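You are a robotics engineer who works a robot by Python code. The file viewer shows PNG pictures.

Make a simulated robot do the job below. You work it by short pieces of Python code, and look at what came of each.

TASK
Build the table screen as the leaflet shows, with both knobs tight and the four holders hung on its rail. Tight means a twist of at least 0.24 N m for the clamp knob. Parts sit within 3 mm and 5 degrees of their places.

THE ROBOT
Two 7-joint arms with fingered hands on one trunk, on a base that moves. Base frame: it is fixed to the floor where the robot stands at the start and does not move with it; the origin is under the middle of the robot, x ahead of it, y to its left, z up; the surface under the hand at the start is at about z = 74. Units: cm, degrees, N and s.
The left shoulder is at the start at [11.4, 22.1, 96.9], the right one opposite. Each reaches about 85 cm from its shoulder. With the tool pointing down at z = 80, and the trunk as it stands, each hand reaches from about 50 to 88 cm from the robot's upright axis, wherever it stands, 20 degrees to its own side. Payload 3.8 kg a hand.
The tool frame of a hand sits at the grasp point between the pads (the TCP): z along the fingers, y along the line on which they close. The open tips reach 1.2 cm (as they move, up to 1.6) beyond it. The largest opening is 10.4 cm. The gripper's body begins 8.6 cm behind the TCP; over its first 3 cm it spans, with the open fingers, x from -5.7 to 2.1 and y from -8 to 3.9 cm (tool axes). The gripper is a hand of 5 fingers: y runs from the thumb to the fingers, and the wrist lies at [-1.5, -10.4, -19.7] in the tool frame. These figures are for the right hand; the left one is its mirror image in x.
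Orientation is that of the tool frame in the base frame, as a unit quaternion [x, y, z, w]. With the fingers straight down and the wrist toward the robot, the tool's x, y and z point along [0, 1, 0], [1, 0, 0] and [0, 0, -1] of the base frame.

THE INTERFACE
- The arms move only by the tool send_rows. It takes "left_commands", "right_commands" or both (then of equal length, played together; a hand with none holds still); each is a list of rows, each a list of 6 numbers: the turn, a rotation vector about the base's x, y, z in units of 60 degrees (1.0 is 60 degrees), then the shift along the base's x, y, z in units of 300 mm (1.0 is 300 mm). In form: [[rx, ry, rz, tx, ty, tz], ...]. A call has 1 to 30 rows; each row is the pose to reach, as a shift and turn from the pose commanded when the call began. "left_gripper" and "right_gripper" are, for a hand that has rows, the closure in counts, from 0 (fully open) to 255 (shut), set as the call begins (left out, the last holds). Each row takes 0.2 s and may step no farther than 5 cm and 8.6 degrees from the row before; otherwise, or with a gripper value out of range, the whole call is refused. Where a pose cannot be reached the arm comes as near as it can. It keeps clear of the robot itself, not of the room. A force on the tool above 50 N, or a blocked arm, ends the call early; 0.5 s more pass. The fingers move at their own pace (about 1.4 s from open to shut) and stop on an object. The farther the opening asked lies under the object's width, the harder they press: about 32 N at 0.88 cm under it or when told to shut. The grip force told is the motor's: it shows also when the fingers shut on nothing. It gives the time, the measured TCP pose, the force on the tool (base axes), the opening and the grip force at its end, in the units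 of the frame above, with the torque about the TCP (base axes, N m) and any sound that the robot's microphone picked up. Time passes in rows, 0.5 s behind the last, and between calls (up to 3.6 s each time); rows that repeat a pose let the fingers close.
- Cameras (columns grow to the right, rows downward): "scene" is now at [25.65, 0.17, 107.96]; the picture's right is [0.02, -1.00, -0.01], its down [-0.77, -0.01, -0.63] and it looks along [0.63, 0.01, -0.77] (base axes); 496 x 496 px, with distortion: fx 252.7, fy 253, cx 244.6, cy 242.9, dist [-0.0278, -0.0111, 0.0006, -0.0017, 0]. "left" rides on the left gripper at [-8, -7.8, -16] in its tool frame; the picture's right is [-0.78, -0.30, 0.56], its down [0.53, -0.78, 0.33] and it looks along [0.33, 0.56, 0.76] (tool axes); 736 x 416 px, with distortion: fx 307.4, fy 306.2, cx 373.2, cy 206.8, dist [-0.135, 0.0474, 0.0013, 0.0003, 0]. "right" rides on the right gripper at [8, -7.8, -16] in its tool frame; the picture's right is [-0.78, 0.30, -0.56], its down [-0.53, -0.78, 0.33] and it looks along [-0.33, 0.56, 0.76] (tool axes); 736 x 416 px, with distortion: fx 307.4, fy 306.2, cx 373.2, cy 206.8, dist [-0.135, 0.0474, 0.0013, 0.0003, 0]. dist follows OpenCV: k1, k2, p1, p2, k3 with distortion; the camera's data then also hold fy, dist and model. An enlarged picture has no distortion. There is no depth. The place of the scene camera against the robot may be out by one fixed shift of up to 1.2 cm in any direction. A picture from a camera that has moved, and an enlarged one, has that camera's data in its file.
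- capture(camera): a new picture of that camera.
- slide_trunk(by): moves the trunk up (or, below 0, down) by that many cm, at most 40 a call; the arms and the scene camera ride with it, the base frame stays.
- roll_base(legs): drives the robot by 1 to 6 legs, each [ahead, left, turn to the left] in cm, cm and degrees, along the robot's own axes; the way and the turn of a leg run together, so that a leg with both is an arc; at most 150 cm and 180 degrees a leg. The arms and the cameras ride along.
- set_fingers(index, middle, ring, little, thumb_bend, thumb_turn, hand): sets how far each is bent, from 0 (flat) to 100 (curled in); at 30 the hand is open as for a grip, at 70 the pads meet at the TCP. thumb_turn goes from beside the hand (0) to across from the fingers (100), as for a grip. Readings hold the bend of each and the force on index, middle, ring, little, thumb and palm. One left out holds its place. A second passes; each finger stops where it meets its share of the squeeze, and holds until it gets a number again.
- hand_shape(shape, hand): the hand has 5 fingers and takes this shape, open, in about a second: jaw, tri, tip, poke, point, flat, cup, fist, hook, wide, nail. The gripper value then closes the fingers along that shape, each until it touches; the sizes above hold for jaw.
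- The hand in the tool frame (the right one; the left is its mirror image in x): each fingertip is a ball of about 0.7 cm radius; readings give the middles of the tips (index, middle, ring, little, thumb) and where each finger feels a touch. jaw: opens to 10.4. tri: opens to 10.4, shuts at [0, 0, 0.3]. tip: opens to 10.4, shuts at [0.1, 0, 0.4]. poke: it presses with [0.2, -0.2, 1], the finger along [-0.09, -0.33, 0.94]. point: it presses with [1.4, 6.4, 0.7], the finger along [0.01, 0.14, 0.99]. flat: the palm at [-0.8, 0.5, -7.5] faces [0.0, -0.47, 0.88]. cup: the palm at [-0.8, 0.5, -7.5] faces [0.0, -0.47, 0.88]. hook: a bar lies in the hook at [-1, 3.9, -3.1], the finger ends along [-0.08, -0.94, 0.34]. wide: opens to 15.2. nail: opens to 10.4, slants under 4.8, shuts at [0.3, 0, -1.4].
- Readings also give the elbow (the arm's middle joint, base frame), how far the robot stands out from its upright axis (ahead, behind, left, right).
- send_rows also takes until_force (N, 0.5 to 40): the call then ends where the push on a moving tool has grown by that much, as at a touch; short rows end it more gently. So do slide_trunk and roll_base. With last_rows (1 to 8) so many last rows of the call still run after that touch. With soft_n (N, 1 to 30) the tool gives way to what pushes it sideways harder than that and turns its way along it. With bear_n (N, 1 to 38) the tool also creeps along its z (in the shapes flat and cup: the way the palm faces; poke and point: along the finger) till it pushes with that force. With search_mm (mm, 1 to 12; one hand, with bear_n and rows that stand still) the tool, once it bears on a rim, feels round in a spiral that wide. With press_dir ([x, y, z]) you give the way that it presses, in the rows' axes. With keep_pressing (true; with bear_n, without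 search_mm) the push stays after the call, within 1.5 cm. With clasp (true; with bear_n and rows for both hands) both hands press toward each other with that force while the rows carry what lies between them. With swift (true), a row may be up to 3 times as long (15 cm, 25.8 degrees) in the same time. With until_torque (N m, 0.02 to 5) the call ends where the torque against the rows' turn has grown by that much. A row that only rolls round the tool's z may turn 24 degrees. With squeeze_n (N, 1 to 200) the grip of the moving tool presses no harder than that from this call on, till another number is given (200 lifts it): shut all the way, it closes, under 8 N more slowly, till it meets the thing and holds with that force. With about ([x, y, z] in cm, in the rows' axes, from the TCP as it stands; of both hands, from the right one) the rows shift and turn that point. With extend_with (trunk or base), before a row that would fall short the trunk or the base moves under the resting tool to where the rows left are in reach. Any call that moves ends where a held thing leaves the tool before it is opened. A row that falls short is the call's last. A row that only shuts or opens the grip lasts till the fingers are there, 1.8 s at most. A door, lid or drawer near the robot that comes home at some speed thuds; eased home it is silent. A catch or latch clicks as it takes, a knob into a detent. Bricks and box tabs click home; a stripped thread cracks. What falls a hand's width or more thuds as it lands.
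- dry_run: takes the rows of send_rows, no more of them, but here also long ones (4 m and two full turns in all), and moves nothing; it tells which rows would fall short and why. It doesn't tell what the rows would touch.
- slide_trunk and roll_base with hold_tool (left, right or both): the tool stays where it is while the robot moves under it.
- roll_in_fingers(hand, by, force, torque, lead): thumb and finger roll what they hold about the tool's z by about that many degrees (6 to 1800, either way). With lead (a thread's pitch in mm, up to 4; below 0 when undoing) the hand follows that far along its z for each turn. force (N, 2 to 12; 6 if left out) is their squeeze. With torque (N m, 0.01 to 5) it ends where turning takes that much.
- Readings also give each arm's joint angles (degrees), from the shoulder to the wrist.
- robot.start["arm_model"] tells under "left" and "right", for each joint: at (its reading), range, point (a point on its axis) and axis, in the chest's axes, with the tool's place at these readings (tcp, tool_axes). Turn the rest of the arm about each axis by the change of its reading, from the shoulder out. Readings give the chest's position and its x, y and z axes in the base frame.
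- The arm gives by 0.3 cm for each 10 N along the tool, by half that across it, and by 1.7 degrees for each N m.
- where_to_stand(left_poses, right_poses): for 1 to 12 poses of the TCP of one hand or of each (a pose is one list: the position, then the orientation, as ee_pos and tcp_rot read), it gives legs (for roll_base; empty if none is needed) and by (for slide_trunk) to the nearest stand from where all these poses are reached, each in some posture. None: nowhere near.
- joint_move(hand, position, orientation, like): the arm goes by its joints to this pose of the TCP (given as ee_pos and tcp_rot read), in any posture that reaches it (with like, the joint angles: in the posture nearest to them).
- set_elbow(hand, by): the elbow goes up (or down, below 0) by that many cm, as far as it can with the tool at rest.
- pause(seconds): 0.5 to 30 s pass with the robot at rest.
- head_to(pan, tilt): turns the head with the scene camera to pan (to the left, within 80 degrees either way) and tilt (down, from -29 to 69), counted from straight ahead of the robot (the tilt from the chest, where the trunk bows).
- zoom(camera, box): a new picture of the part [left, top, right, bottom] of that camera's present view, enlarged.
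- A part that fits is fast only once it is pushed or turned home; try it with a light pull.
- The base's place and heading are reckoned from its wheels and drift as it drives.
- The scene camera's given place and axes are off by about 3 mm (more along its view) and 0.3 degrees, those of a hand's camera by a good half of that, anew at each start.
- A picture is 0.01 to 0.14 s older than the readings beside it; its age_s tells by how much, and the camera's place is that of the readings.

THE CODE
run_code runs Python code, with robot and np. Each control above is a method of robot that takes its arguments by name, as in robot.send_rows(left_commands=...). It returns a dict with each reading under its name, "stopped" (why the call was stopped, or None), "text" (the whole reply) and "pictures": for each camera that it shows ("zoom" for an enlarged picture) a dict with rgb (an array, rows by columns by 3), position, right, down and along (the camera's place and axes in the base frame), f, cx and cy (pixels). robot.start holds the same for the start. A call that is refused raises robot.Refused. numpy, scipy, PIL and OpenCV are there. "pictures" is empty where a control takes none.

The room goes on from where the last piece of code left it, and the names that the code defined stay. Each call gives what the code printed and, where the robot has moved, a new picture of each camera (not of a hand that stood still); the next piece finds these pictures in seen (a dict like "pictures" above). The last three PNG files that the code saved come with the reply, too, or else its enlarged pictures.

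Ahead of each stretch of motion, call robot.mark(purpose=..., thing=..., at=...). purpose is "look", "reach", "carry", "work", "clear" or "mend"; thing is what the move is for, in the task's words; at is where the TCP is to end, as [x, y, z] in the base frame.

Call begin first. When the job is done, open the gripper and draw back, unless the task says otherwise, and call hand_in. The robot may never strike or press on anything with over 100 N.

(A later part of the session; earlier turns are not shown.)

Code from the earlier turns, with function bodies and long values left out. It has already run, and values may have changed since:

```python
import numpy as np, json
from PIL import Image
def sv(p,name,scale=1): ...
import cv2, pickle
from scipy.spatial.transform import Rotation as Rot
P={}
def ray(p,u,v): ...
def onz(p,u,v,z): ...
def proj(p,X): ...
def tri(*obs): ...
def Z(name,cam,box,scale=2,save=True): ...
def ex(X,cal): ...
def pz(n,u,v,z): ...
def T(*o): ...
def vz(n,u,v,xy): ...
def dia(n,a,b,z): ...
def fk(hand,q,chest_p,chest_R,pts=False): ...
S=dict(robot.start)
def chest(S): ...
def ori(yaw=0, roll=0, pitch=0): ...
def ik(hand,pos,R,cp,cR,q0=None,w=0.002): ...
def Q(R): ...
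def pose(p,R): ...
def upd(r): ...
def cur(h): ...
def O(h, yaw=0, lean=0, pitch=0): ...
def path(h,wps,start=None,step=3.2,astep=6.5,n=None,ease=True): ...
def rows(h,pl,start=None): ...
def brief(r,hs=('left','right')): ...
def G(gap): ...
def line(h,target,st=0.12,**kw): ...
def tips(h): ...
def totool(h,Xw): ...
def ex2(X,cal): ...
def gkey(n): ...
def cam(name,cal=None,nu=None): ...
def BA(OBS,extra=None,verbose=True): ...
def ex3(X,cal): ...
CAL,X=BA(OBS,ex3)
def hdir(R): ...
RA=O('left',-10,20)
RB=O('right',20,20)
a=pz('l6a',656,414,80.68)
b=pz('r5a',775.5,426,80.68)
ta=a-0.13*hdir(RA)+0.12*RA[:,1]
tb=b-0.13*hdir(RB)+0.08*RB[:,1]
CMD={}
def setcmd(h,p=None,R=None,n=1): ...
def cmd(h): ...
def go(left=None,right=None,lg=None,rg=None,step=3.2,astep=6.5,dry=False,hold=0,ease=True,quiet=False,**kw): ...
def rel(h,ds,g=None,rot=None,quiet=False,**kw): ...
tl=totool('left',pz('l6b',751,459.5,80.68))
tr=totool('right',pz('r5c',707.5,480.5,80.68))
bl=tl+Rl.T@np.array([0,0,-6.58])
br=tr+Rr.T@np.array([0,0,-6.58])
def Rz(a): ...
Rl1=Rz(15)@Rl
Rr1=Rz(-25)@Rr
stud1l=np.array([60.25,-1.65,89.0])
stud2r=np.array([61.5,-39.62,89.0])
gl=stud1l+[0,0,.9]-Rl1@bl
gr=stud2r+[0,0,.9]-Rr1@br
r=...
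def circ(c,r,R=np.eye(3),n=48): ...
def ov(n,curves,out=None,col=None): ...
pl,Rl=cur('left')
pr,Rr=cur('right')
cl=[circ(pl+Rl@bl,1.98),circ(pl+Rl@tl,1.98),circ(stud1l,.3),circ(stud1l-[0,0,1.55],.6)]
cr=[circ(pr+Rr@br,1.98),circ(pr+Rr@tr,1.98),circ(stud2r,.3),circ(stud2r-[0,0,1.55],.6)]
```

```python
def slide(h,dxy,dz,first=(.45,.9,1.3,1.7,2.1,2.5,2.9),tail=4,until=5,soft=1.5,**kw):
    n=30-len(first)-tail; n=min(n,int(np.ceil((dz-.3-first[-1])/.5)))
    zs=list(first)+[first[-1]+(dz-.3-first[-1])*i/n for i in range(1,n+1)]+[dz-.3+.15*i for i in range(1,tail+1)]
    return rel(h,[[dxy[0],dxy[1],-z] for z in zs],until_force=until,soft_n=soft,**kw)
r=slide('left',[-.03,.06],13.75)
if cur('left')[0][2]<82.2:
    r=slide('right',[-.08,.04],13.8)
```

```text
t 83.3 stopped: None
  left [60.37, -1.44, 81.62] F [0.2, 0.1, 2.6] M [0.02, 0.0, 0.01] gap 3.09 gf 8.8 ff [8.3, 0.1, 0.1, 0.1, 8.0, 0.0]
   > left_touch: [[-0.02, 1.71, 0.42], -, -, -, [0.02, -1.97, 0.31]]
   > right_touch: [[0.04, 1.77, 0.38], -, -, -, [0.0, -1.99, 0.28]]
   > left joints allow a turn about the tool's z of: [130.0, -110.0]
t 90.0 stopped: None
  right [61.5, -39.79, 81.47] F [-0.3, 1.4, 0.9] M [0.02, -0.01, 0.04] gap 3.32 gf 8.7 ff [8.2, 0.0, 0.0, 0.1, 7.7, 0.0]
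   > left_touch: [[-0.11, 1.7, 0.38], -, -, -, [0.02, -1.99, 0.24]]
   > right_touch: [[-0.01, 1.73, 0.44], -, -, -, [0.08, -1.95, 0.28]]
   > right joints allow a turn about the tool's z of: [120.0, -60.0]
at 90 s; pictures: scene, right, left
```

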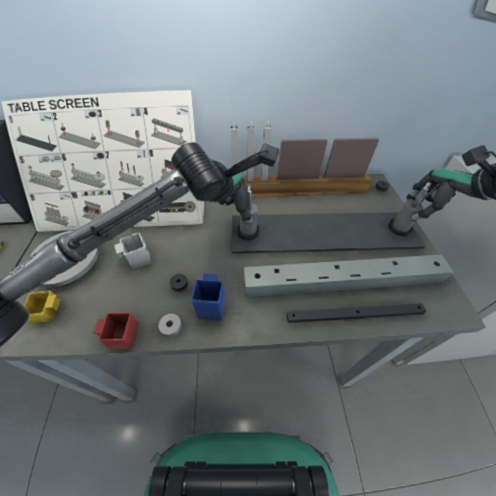

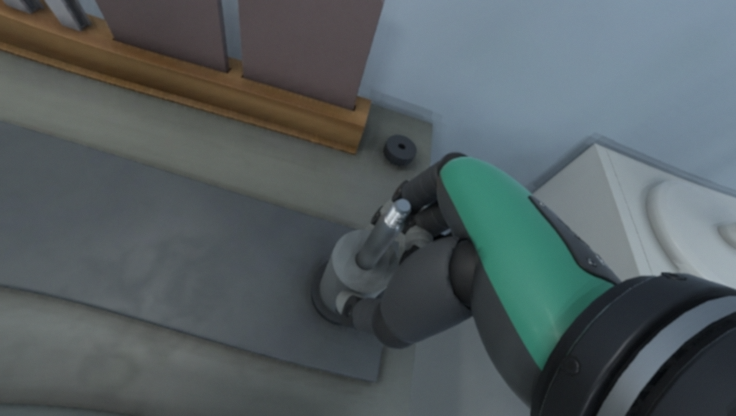

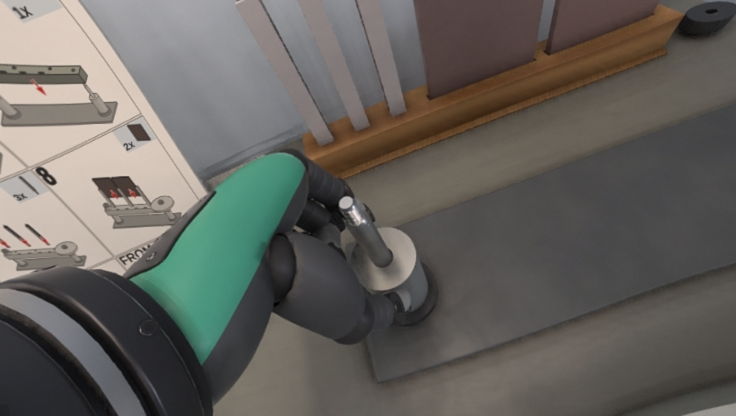

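```python
pl,Rl=cur('left'); pr,Rr=cur('right'); print('axis by hands',pl+Rl@tl,pr+Rr@tr)
Z('l8a','left',[300,170,420,290],save=False); Z('r6a','right',[330,170,450,290],save=False)
robot.mark(purpose='clear',thing='spacers',at=[60,0,92])
r=upd(robot.send_rows(left_commands=[[0]*6]*2,right_commands=[[0]*6]*2,left_gripper=G(6.8),right_gripper=G(6.8)))
r=go(left=[(pl+[0,.8,3],Rl),(pl+[-.5,1,10.5],Rl)],right=[(pr+[0,-.8,3],Rr),(pr+[-.5,-1,10.5],Rr)],ease=False,step=2.7,quiet=True)
H1=X['railH1'].copy(); H2=X['railH2'].copy(); e=(H2-H1)/np.linalg.norm(H2-H1); ryaw=np.degrees(np.arctan2(e[0],-e[1])); print(ryaw)
gL=H1+8*e; gR=H2-8*e
RLr=O('left',ryaw,10); RRr=O('right',ryaw,10)
robot.mark(purpose='reach',thing='rail',at=[46.2,-11.3,77])
r=go(left=[((53,-5,92),O('left',5,14)),((gL[0]+.5,gL[1],87),RLr),((gL[0],gL[1],82),RLr)],right=[((54,-37,92),O('right',0,14)),((gR[0]+.5,gR[1],87),RRr),((gR[0],gR[1],82),RRr)])
Z('l9a','left',[330,180,560,380]); Z('r7a','right',[200,180,430,380])
```

```text
axis by hands [60.254 -1.701 82.54 ] [ 61.338 -39.648  82.6  ]
  err left [-0.05  0.36  0.02] 0.0 q [72.8, 25.2, -54.1, 100.5, 39.0, -82.3, 69.2]
4.296638757929103
t 95.8 stopped: None
  left [46.24, -11.58, 81.76] F [0.1, -0.3, -0.1] M [0.01, -0.01, 0.01] gap 7.09 gf 0.1 ff [0.1, 0.0, 0.0, 0.0, 0.1, 0.1]
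  right [47.74, -33.14, 82.03] F [0.1, 0.2, -0.3] M [-0.02, 0.01, -0.01] gap 6.89 gf 0.1 ff [0.0, 0.1, 0.1, 0.1, 0.0, 0.1]
   > left joints allow a turn about the tool's z of: [240.0, -90.0]
   > right joints allow a turn about the tool's z of: [140.0, -190.0]
  err left [ 0.019 -0.28  -0.24 ] 0.24 q [71.1, 10.8, -77.6, 106.4, 24.6, -94.4, 90.6]
  err right [-0.121 -0.013  0.03 ] 0.3 q [41.4, 93.9, -45.4, 120.5, 73.3, -37.8, 34.9]
at 96 s; pictures: scene, right, left, l9a.png, r7a.png
```

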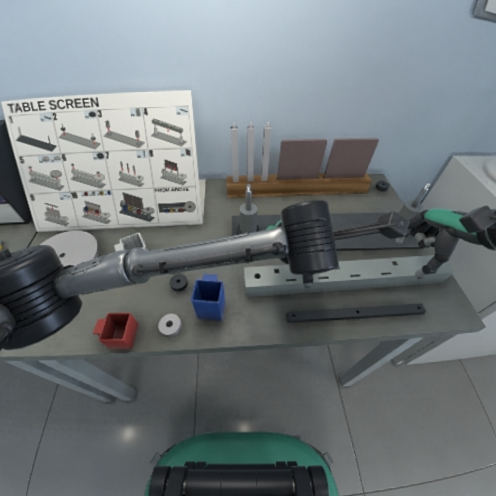

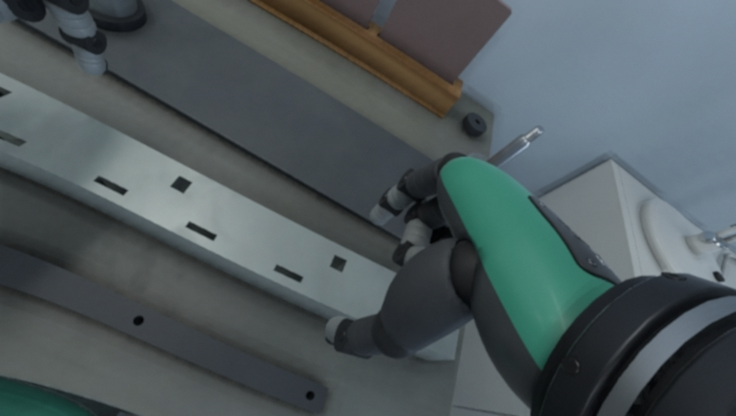

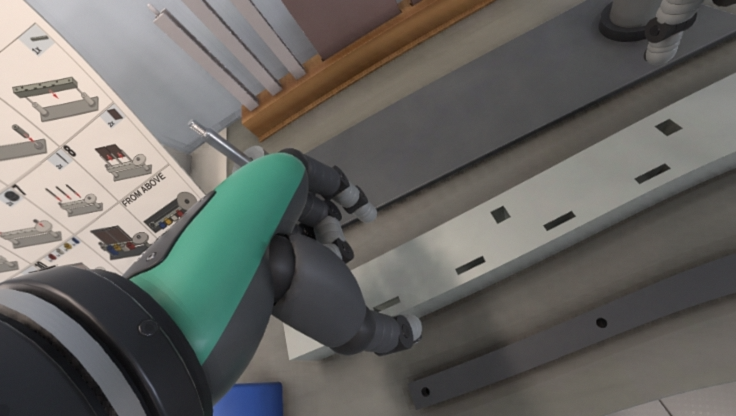

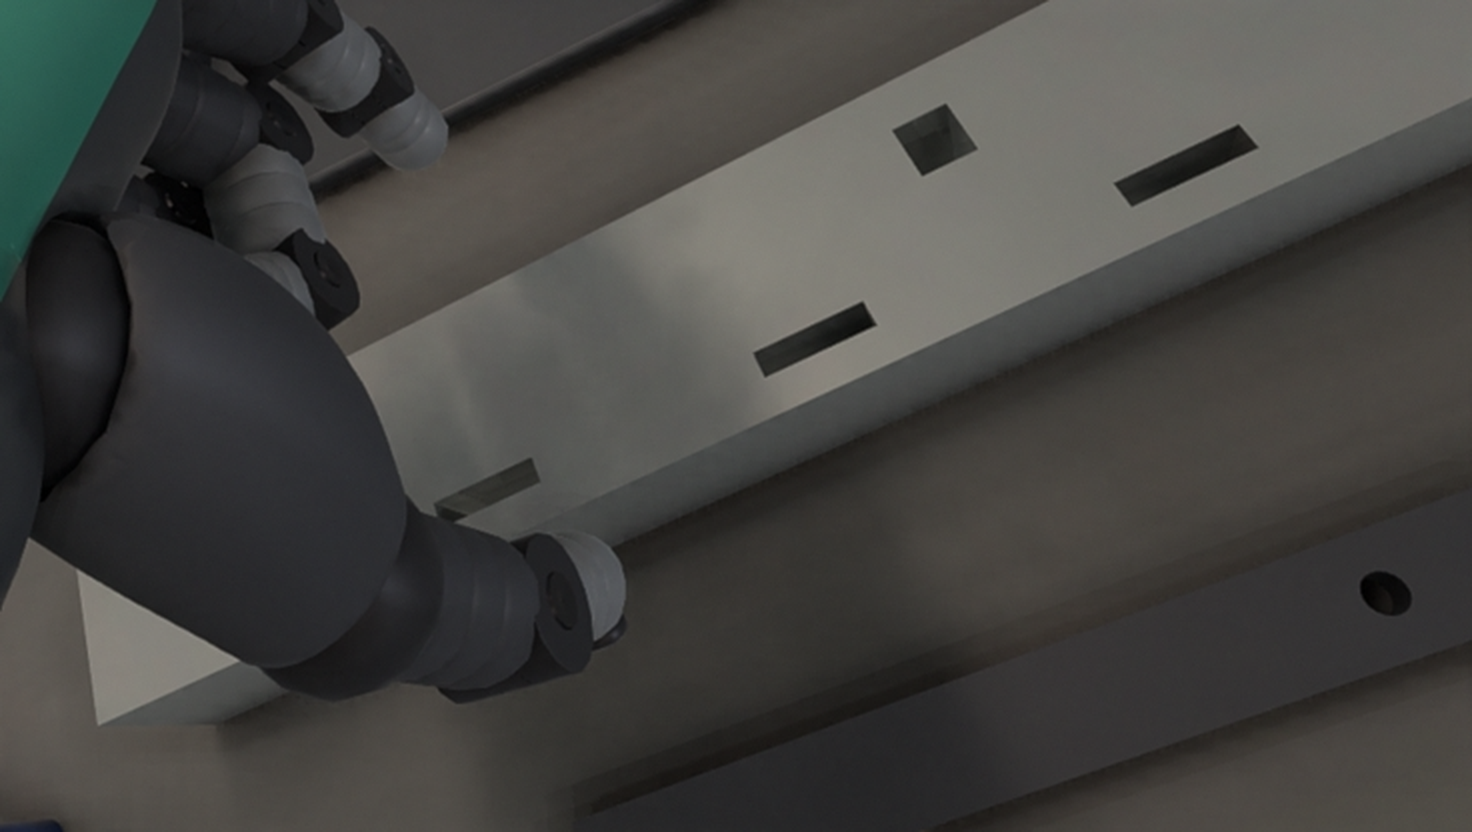

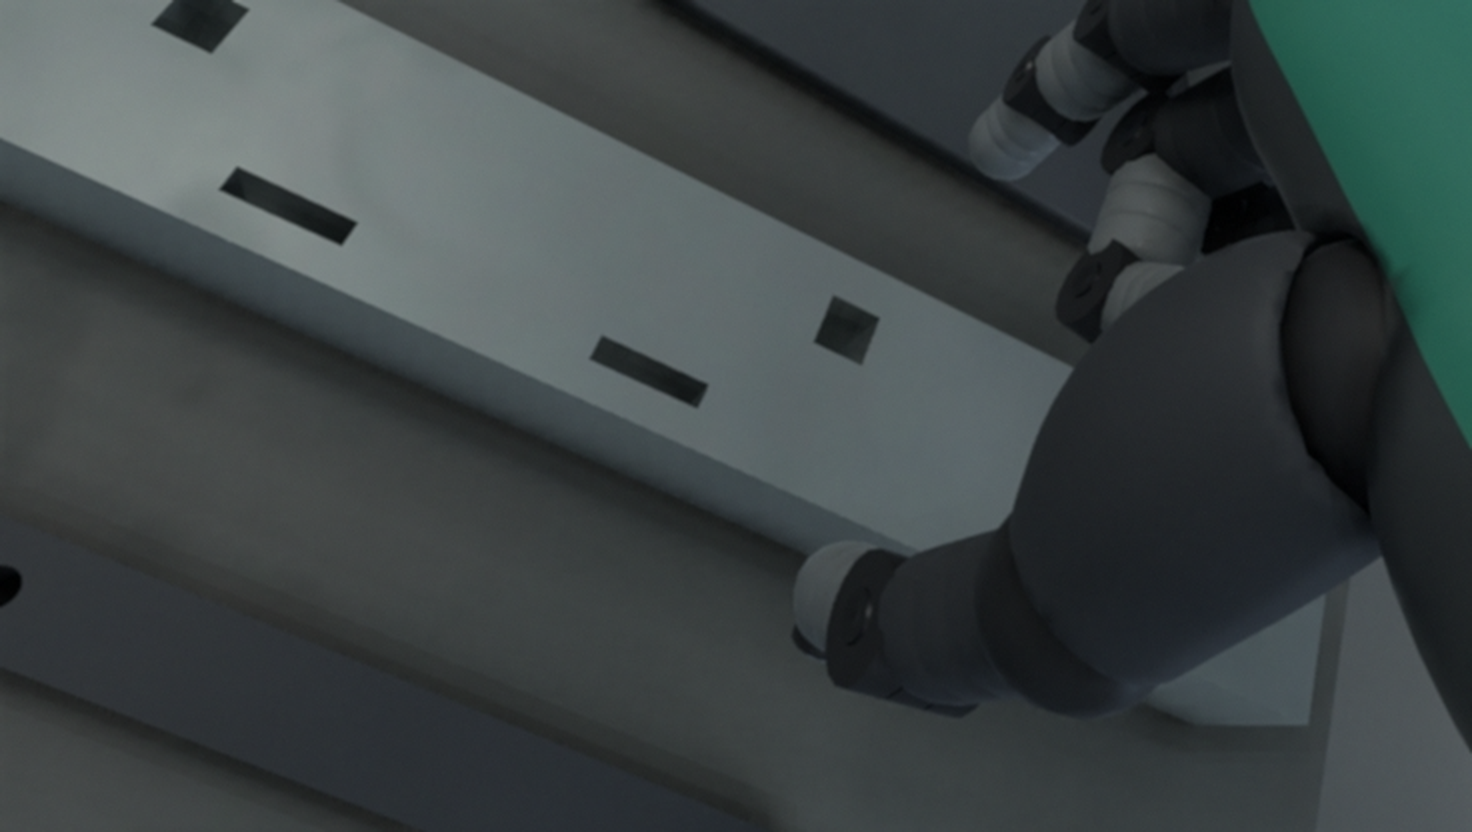

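```python
zr=78.06
print(S['left_elbow'],S['right_elbow'])
print(pz('l9a',934.5,139.5,zr)-X['railSq2'],pz('l9a',815,339.5,zr)-X['slot2'],pz('l9a',1186.5,165.5,zr)-X['slot3'],pz('l9a',98,725,zr)-X['railFL'],pz('l9a',1386,593.5,75.3)-X['bar2'])
print(pz('r7a',847,329.5,zr)-X['railSq3'],pz('r7a',649,372,zr)-X['slot4'],pz('r7a',288.5,206,zr)-X['slot3'])
go(left=[((gL[0]+.1,gL[1],77.0),RLr)],right=[((gR[0]+.1,gR[1],77.0),RRr)],step=1.6)
print(S['left_elbow'],S['right_elbow'])
r=upd(robot.send_rows(left_commands=[[0]*6]*2,right_commands=[[0]*6]*2,left_gripper=255,right_gripper=255,squeeze_n=16)); brief(r)
Z('l9b','left',[330,150,600,350]); Z('r7b','right',[160,150,430,350])
```

```text
[32.3, 24.8, 94.62] [8.82, -51.38, 109.9]
[-0.019 -0.039 -0.   ] [-0.026 -0.061 -0.002] [-0.023 -0.086 -0.001] [-0.019  0.104  0.007] [-0.049 -0.06   0.001]
[-0.045 -0.192 -0.004] [-0.036 -0.196 -0.001] [-0.019 -0.219 -0.001]
t 97.6 stopped: None
  left [46.37, -11.35, 76.9] F [-0.3, 0.3, 0.7] M [0.01, 0.01, 0.04] gap 7.09 gf 0.1 ff [0.1, 0.0, 0.0, 0.0, 0.0, 0.0]
  right [48.12, -33.08, 76.91] F [0.5, 0.0, -0.1] M [-0.02, -0.02, -0.02] gap 6.89 gf 0.1 ff [0.0, 0.0, 0.1, 0.0, 0.0, 0.0]
   > left joints allow a turn about the tool's z of: [230.0, -100.0]
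   > right joints allow a turn about the tool's z of: [140.0, -10.0]
  err left [ 0.049 -0.05  -0.1  ] 0.16 q [68.0, 11.9, -81.7, 103.5, 20.7, -88.8, 92.4]
  err right [ 0.159  0.047 -0.09 ] 0.53 q [37.9, 88.7, -48.3, 116.8, 64.8, -34.5, 37.4]
[31.16, 25.2, 93.22] [10.12, -51.42, 107.51]
t 99.9 stopped: None
  left [46.4, -11.35, 76.9] F [1.1, 0.0, 0.3] M [-0.01, 0.01, 0.05] gap 3.87 gf 15.7 ff [15.8, 0.0, 0.1, 0.0, 14.7, 0.0]
  right [48.12, -33.09, 76.92] F [-1.1, -0.9, 0.3] M [-0.04, 0.01, -0.01] gap 3.84 gf 15.8 ff [14.6, 0.0, 0.1, 0.1, 15.1, 0.0]
   > left_mean force: [0.61, 0.13, -0.11]
   > left_touch: [[-0.01, 2.13, 0.31], -, -, -, [-0.06, -2.4, 0.26]]
   > right_mean force: [-0.11, -0.08, 0.07]
   > right_touch: [[0.01, 2.01, 0.38], -, -, -, [-0.04, -2.6, 0.3]]
   > left joints allow a turn about the tool's z of: [230.0, -100.0]
   > right joints allow a turn about the tool's z of: [140.0, -10.0]
at 100 s; pictures: scene, right, left, l9b.png, r7b.png
```

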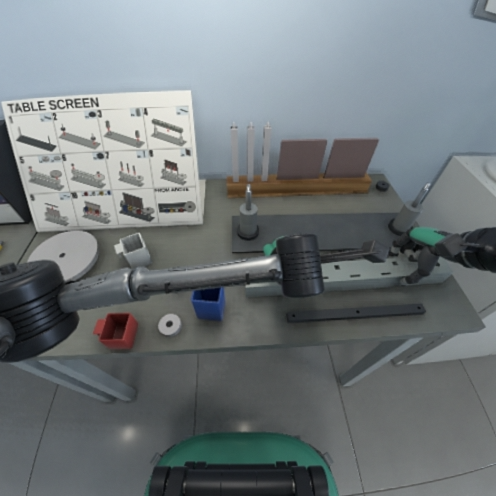

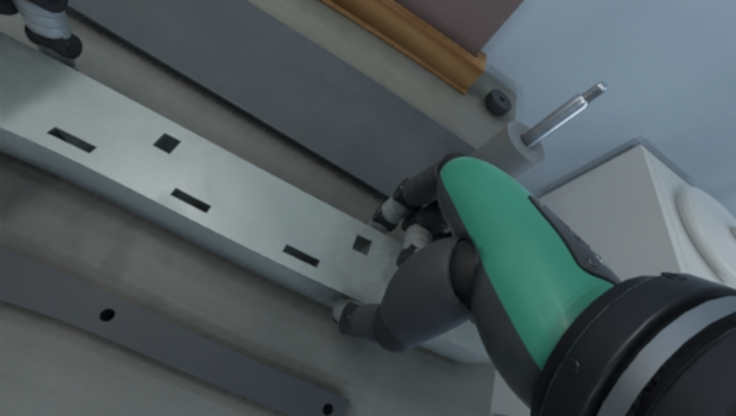

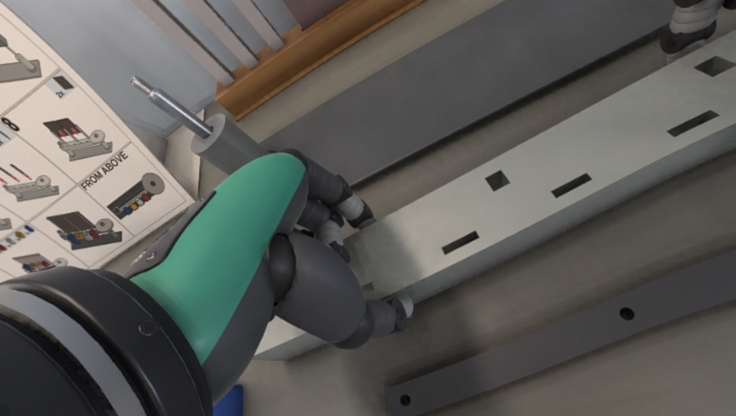

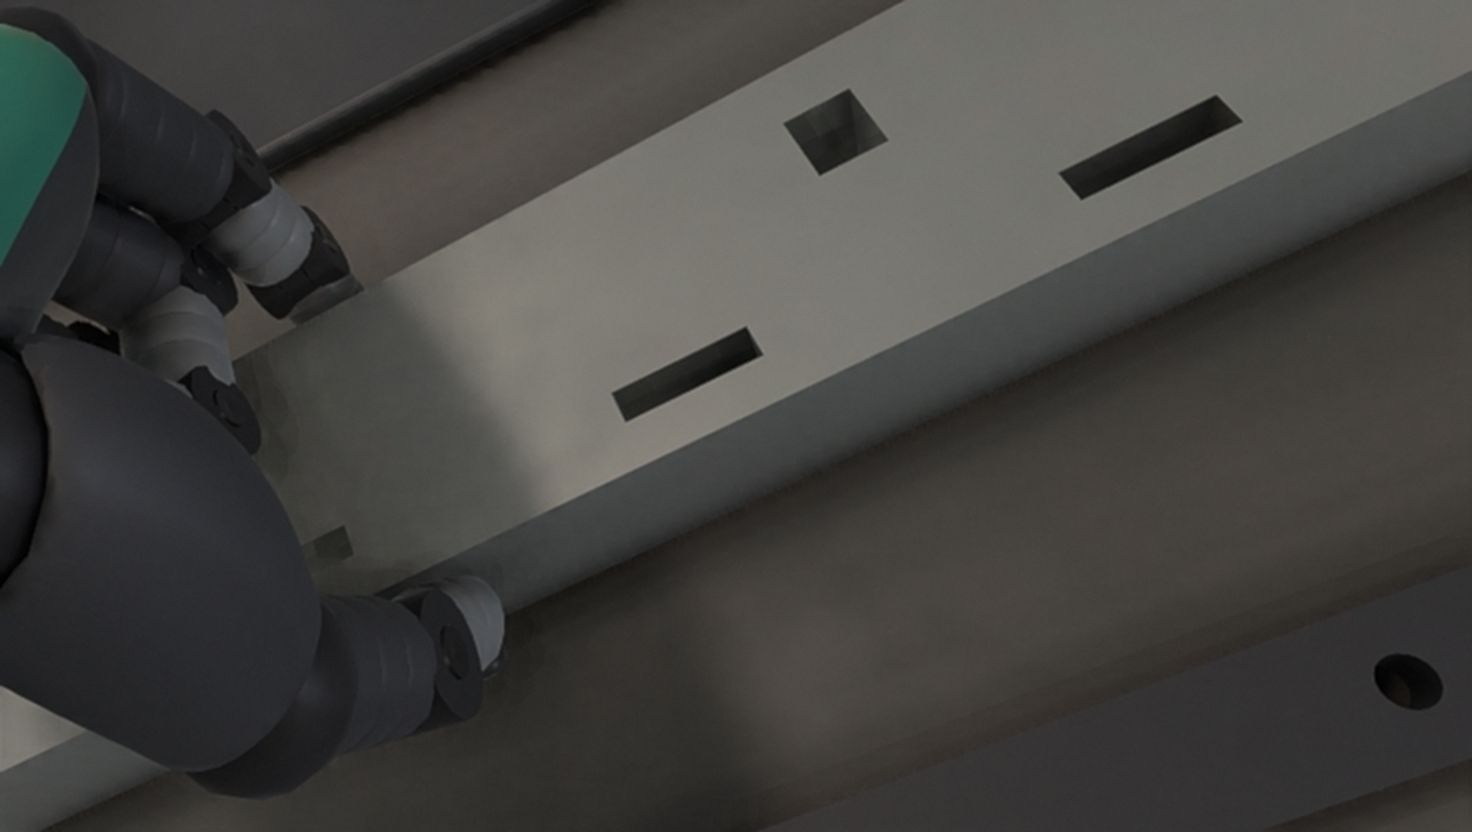

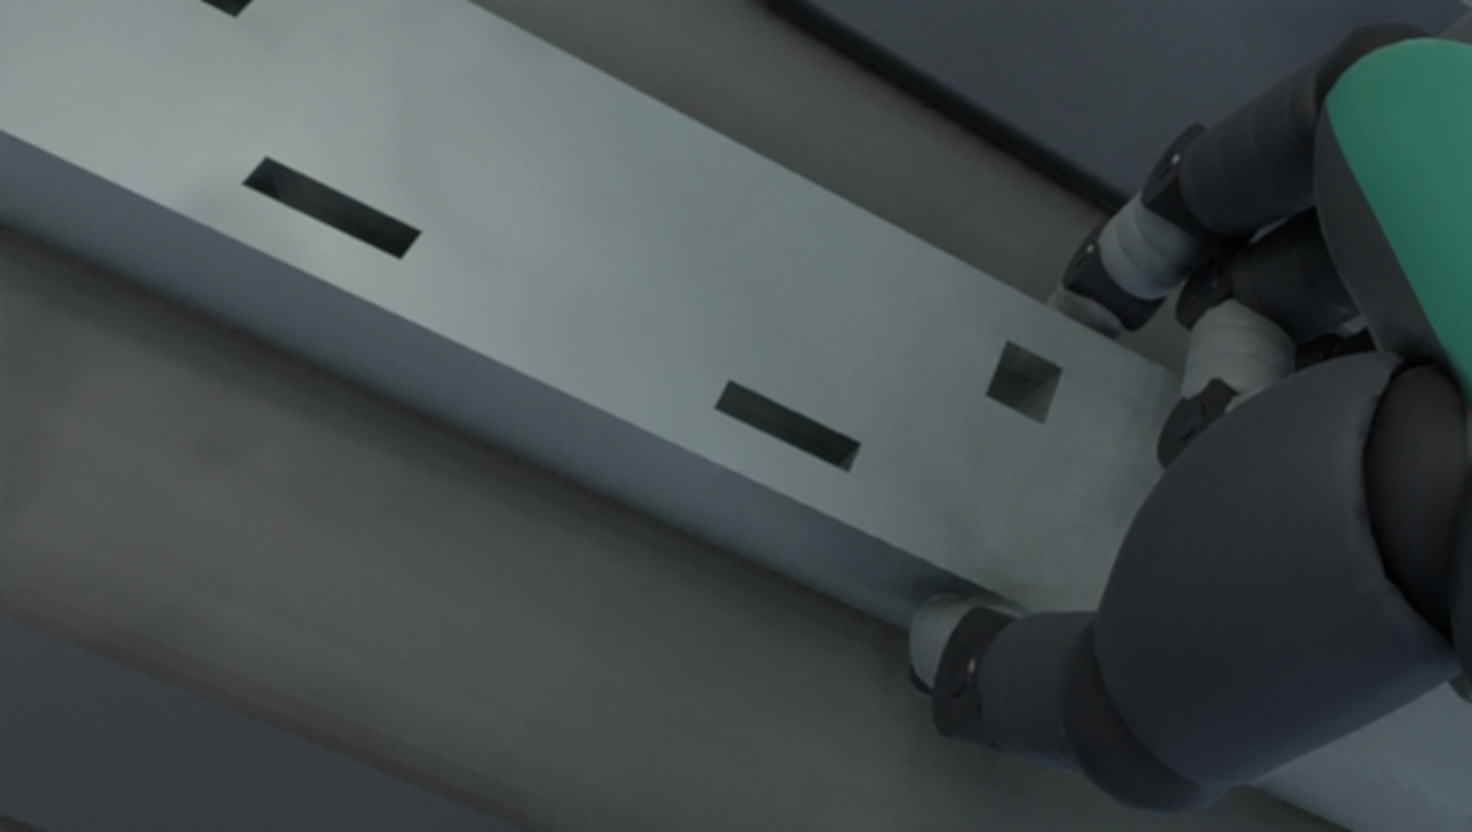

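```python
print(pz('l9b',836,132,zr)-X['railSq2'],pz('l9b',687,374,zr)-X['slot2'],pz('r7b',1024.5,381.5,zr)-X['railSq3'],pz('r7b',788,426,zr)-X['slot4'])
def both(c0,wps,step=2.6,dry=False,pl=None,**kw):
    st={h:cmd(h) for h in ('left','right')}
    pl=pl or path('left',wps,start=(np.array(c0,float),np.eye(3)),step=step)
    W={h:[(c+R@(st[h][0]-c0),R@st[h][1]) for c,R in pl] for h in st}
    args={h+'_commands':rows(h,W[h],st[h]) for h in st}
    if dry: print(robot.dry_run(**args)['text']); return
    r=upd(robot.send_rows(**args,**kw)); brief(r)
    for h in st:
        if r['stopped'] or 'soft_n' in kw: setcmd(h)
        else: CMD[h][0],CMD[h][1]=W[h][-1]
        print(' err',cur(h)[0]-W[h][-1][0],S[h+'_joint angles'])
    return r
stud1=np.array([60.25,-1.66,89.0]); stud2=np.array([61.42,-39.56,89.0])
es=(stud2-stud1)/np.linalg.norm(stud2-stud1); syaw=np.degrees(np.arctan2(es[0],-es[1])); print(syaw)
c0=(H1+H2)/2; c0[2]=zr; c1=(stud1+stud2)/2; c1[2]=89+.8+3.97
dR=Rz(syaw-ryaw)
wps=[(c0+[0,0,5],np.eye(3)),(c0+[2.5,.3,14.5],Rz((syaw-ryaw)*.4)),(c1+[-4,0,1.2],dR),(c1,dR)]
both(c0,wps,dry=True)
robot.mark(purpose='carry',thing='rail',at=[60.5,-9.6,85.6])
r=both(c0,wps)
r=upd(robot.head_to(pan=-22,tilt=30))
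Z('l10a','left',[330,150,600,350]); Z('r8a','right',[160,150,430,350])
```

```text
[-0.031 -0.204 -0.   ] [-0.036 -0.205 -0.002] [-0.025 -0.123 -0.004] [-0.016 -0.128 -0.001]
1.7681999751047255
every row is in reach
left fingertips at the last pose, as now bent (base frame): [[63.2, -9.7, 92.3], [60.2, -7.9, 98.0], [59.8, -6.2, 98.4], [59.7, -5.0, 98.8], [57.7, -9.9, 92.4]]
right fingertips at the last pose, as now bent (base frame): [[63.7, -31.4, 92.4], [61.1, -33.4, 98.1], [60.7, -35.1, 98.5], [60.8, -36.3, 98.9], [58.2, -31.6, 92.5]]
t 103.2 stopped: None
  left [60.71, -9.62, 92.64] F [-0.3, -1.5, -2.9] M [-0.05, -0.01, 0.0] gap 3.86 gf 15.6 ff [15.0, 0.0, 0.0, 0.1, 15.1, 0.0]
  right [61.39, -31.32, 92.7] F [0.4, 2.0, -2.0] M [0.03, 0.01, -0.04] gap 3.8 gf 15.8 ff [14.8, 0.0, 0.1, 0.1, 14.8, 0.0]
   > left_touch: [[0.02, 2.1, 0.33], -, -, -, [0.01, -2.56, 0.34]]
   > right_touch: [[0.09, 2.07, 0.45], -, -, -, [0.08, -2.51, 0.34]]
   > left joints allow a turn about the tool's z of: [110.0, -60.0]
   > right joints allow a turn about the tool's z of: [140.0, -90.0]
 err [ 0.101  0.068 -0.045] [87.2, 7.2, -67.4, 80.7, 40.1, -84.9, 69.6]
 err [0.077 0.224 0.013] [66.6, 60.1, -39.2, 94.0, 68.0, -71.9, 24.7]
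at 104 s; pictures: scene, right, left, l10a.png, r8a.png
```

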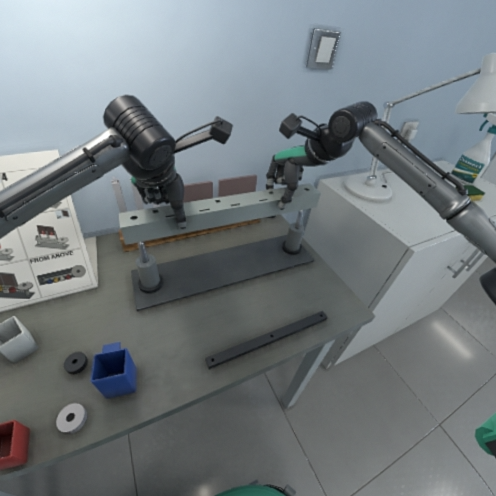

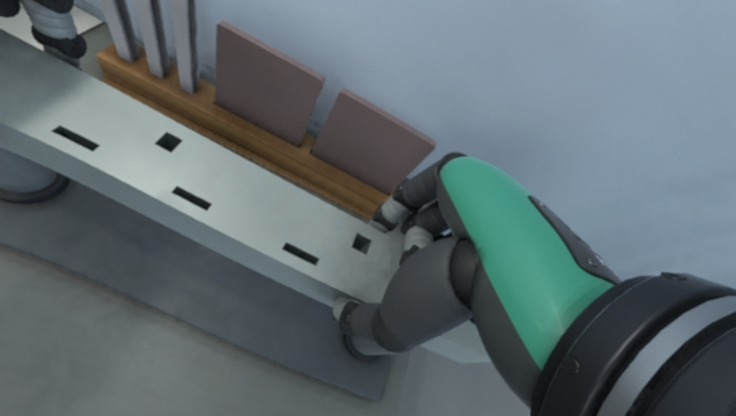

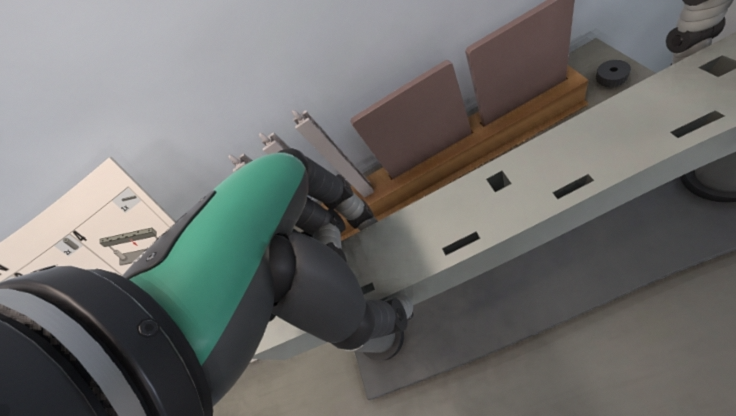

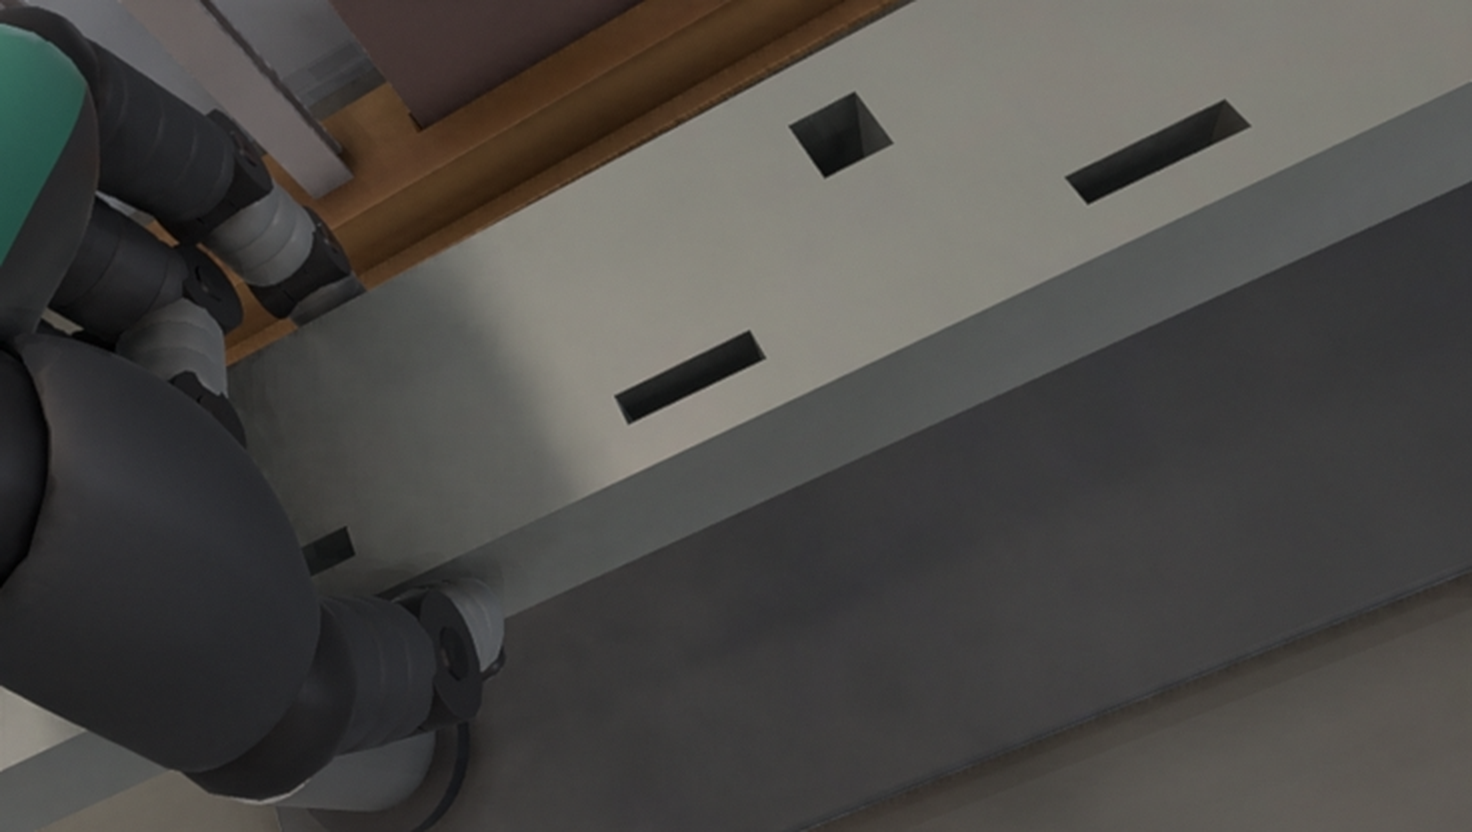

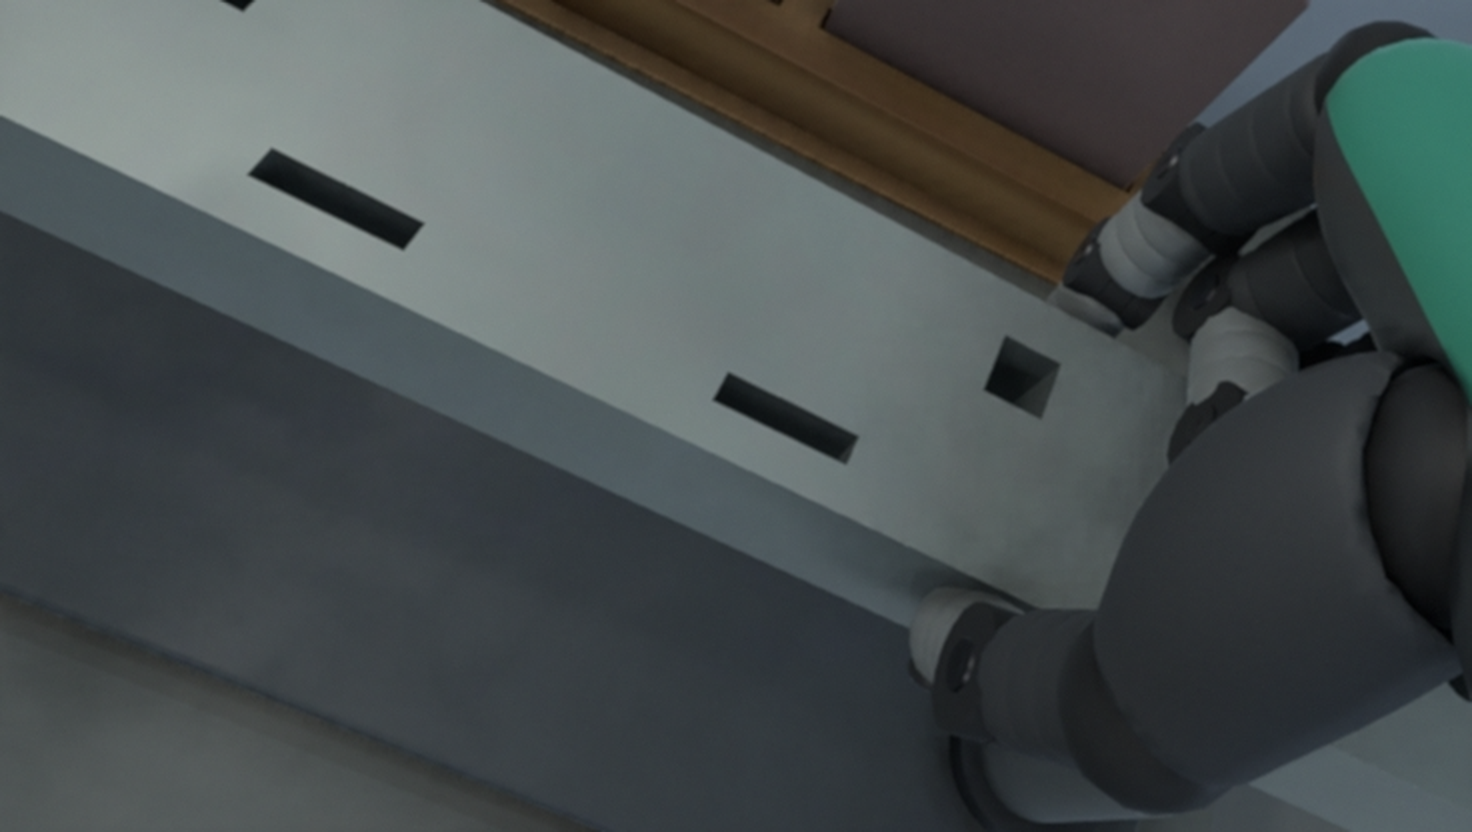

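```python
nrm=np.array([-e[1],e[0],0]); 
RM={k:np.array([(X[k]-H1)@nrm,-(X[k]-H1)@e,0]) for k in ['railH1','railH2','railSq1','railSq2','railSq3','slot1','slot2','slot3','slot4','railBL','railFL']}
for k,v in RM.items(): print(k,v)
Z('s10a','scene',[105,195,185,275],save=False); Z('s10b','scene',[260,165,340,245],save=False); Z('s10c','scene',[170,170,270,250],save=False)
def railcurves(o,R):
    w=2.285; a0=2.5; a1=-40.4
    top=np.array([[w,a0,0],[w,a1,0],[-w,a1,0],[-w,a0,0],[w,a0,0]]); bot=top-[0,0,3.97]
    L=[top,bot,circ([0,0,0],.65),circ(RM['railH2'],.65)]
    for k in ['railSq1','railSq2','railSq3']: L.append(RM[k]+.51*np.array([[1,1,0],[1,-1,0],[-1,-1,0],[-1,1,0],[1,1,0]]))
    for k in ['slot1','slot2','slot3','slot4']: L.append(RM[k]+np.array([[1,1,0],[1,-1,0],[-1,-1,0],[-1,1,0],[1,1,0]])*[.225,1.03,0])
    return [o+l@R.T for l in L]
o=c1+dR@(H1-c0); Rr_=Rz(syaw)
cs=railcurves(o,Rr_)+[circ(stud1-[0,0,1.55],.6),circ(stud2-[0,0,1.55],.6),circ(stud1-[0,0,6.3],1.98),circ(stud2-[0,0,6.3],1.98)]
for n in ('s10a','s10b','s10c'): ov(n,cs,col=(255,0,0))
```

```text
railH1 [0. 0. 0.]
railH2 [  0.    -37.889   0.   ]
railSq1 [ 0.9   -3.993  0.   ]
railSq2 [  0.91  -16.464   0.   ]
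railSq3 [  0.919 -28.934   0.   ]
slot1 [-1.399 -6.48   0.   ]
slot2 [ -1.391 -12.947   0.   ]
slot3 [ -1.393 -19.439   0.   ]
slot4 [ -1.388 -25.933   0.   ]
railBL [2.283 2.474 0.   ]
railFL [-2.282  2.468  0.   ]
at 104 s; pictures: s10a_o.png, s10b_o.png, s10c_o.png
```

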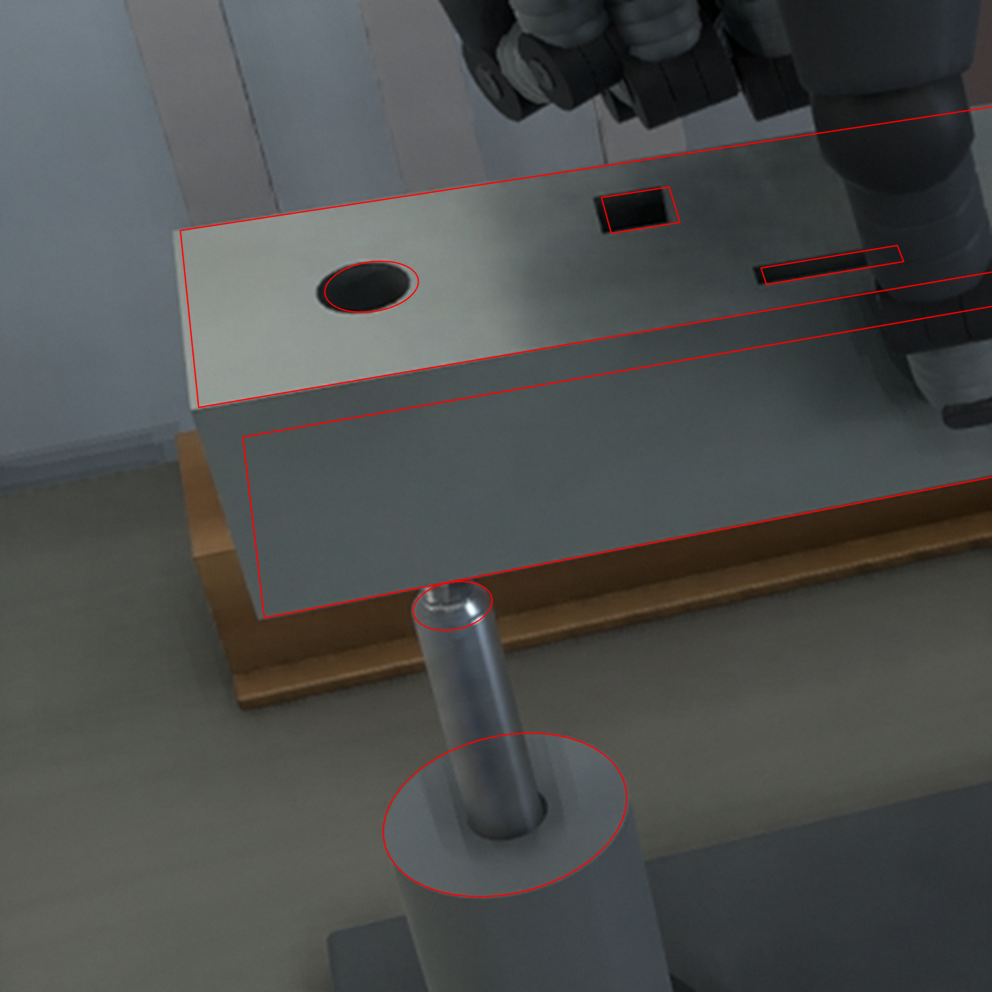

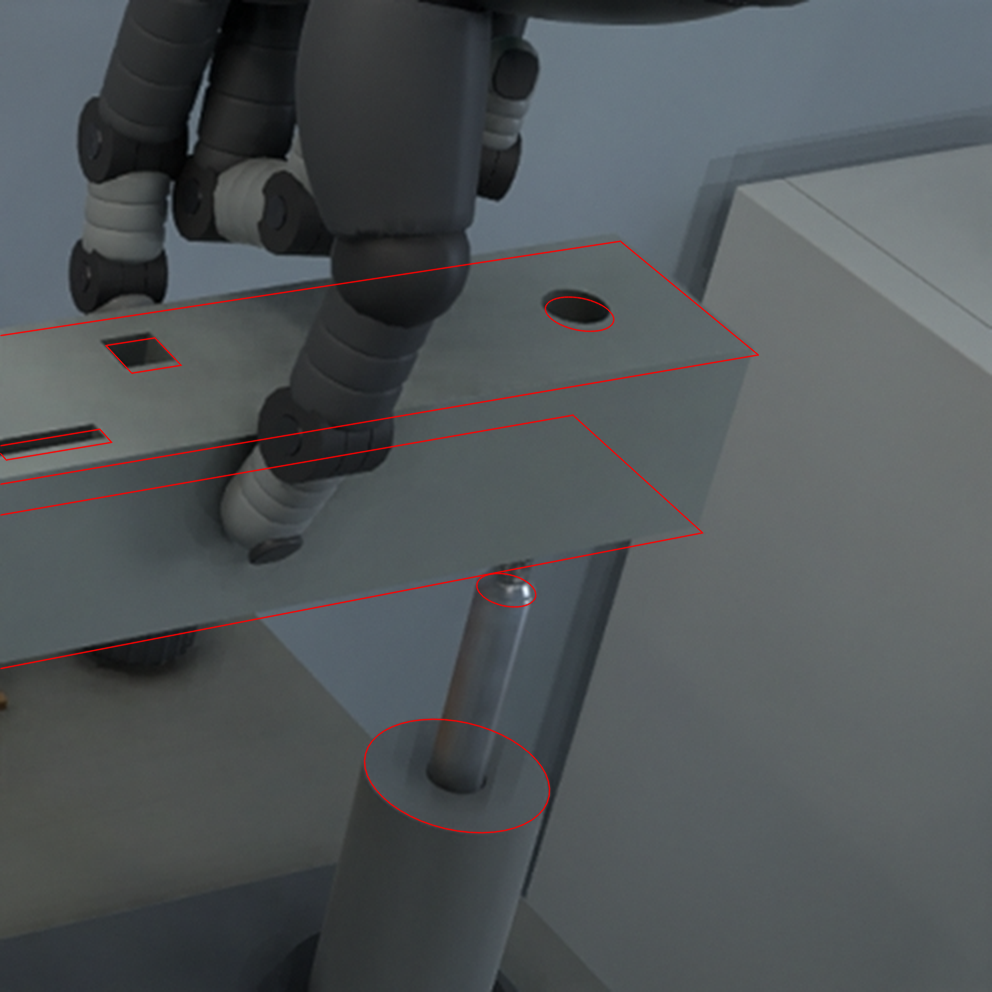

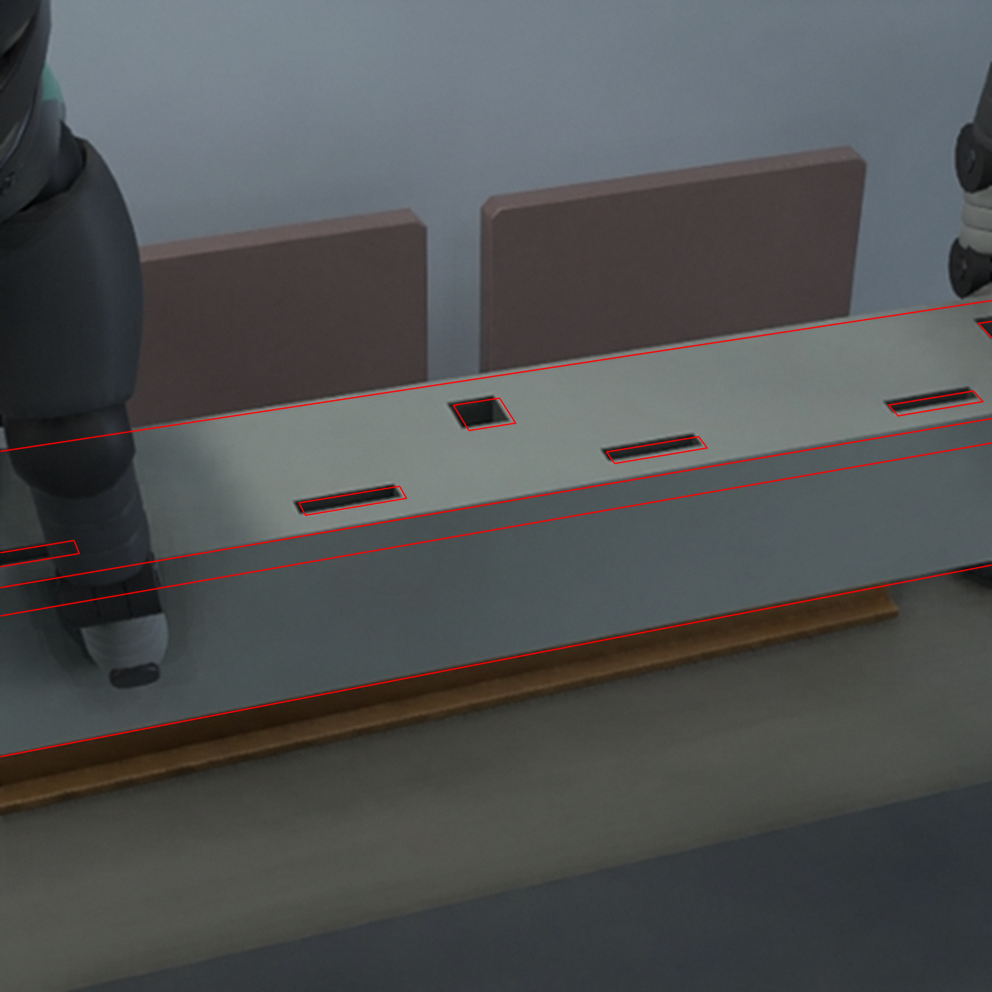

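```python
zs=[.35,.7,1.0,1.3,1.6,1.9,2.2,2.5,2.8,3.2,3.6,4.0,4.4,4.8,5.2,5.6,6.0,6.4,6.7,6.9,7.05,7.2,7.35]
rw=[[0,0,0,-.04/30,-.1/30,-z/30] for z in zs]
r=upd(robot.send_rows(left_commands=rw,right_commands=rw,until_force=7)); brief(r); setcmd('left'); setcmd('right')
Z('s11a','scene',[105,210,185,290]); Z('s11b','scene',[255,180,335,260])
```

```text
t 109.3 stopped: None
  left [60.59, -9.84, 85.53] F [2.0, -2.0, 1.4] M [0.01, 0.05, 0.02] gap 3.86 gf 15.7 ff [16.3, 0.1, 0.0, 0.1, 14.5, 0.0]
  right [61.49, -31.72, 85.59] F [-0.5, 2.4, 2.0] M [0.0, 0.02, -0.05] gap 3.77 gf 16.1 ff [15.0, 0.0, 0.0, 0.0, 15.7, 0.0]
   > left_touch: [[-0.04, 2.25, 0.44], -, -, -, [0.01, -2.4, 0.26]]
   > right_touch: [[0.12, 2.16, 0.39], -, -, -, [-0.11, -2.52, 0.31]]
   > left joints allow a turn about the tool's z of: [110.0, -60.0]
   > right joints allow a turn about the tool's z of: [140.0, -90.0]
at 109 s; pictures: scene, right, left, s11a.png, s11b.png
```

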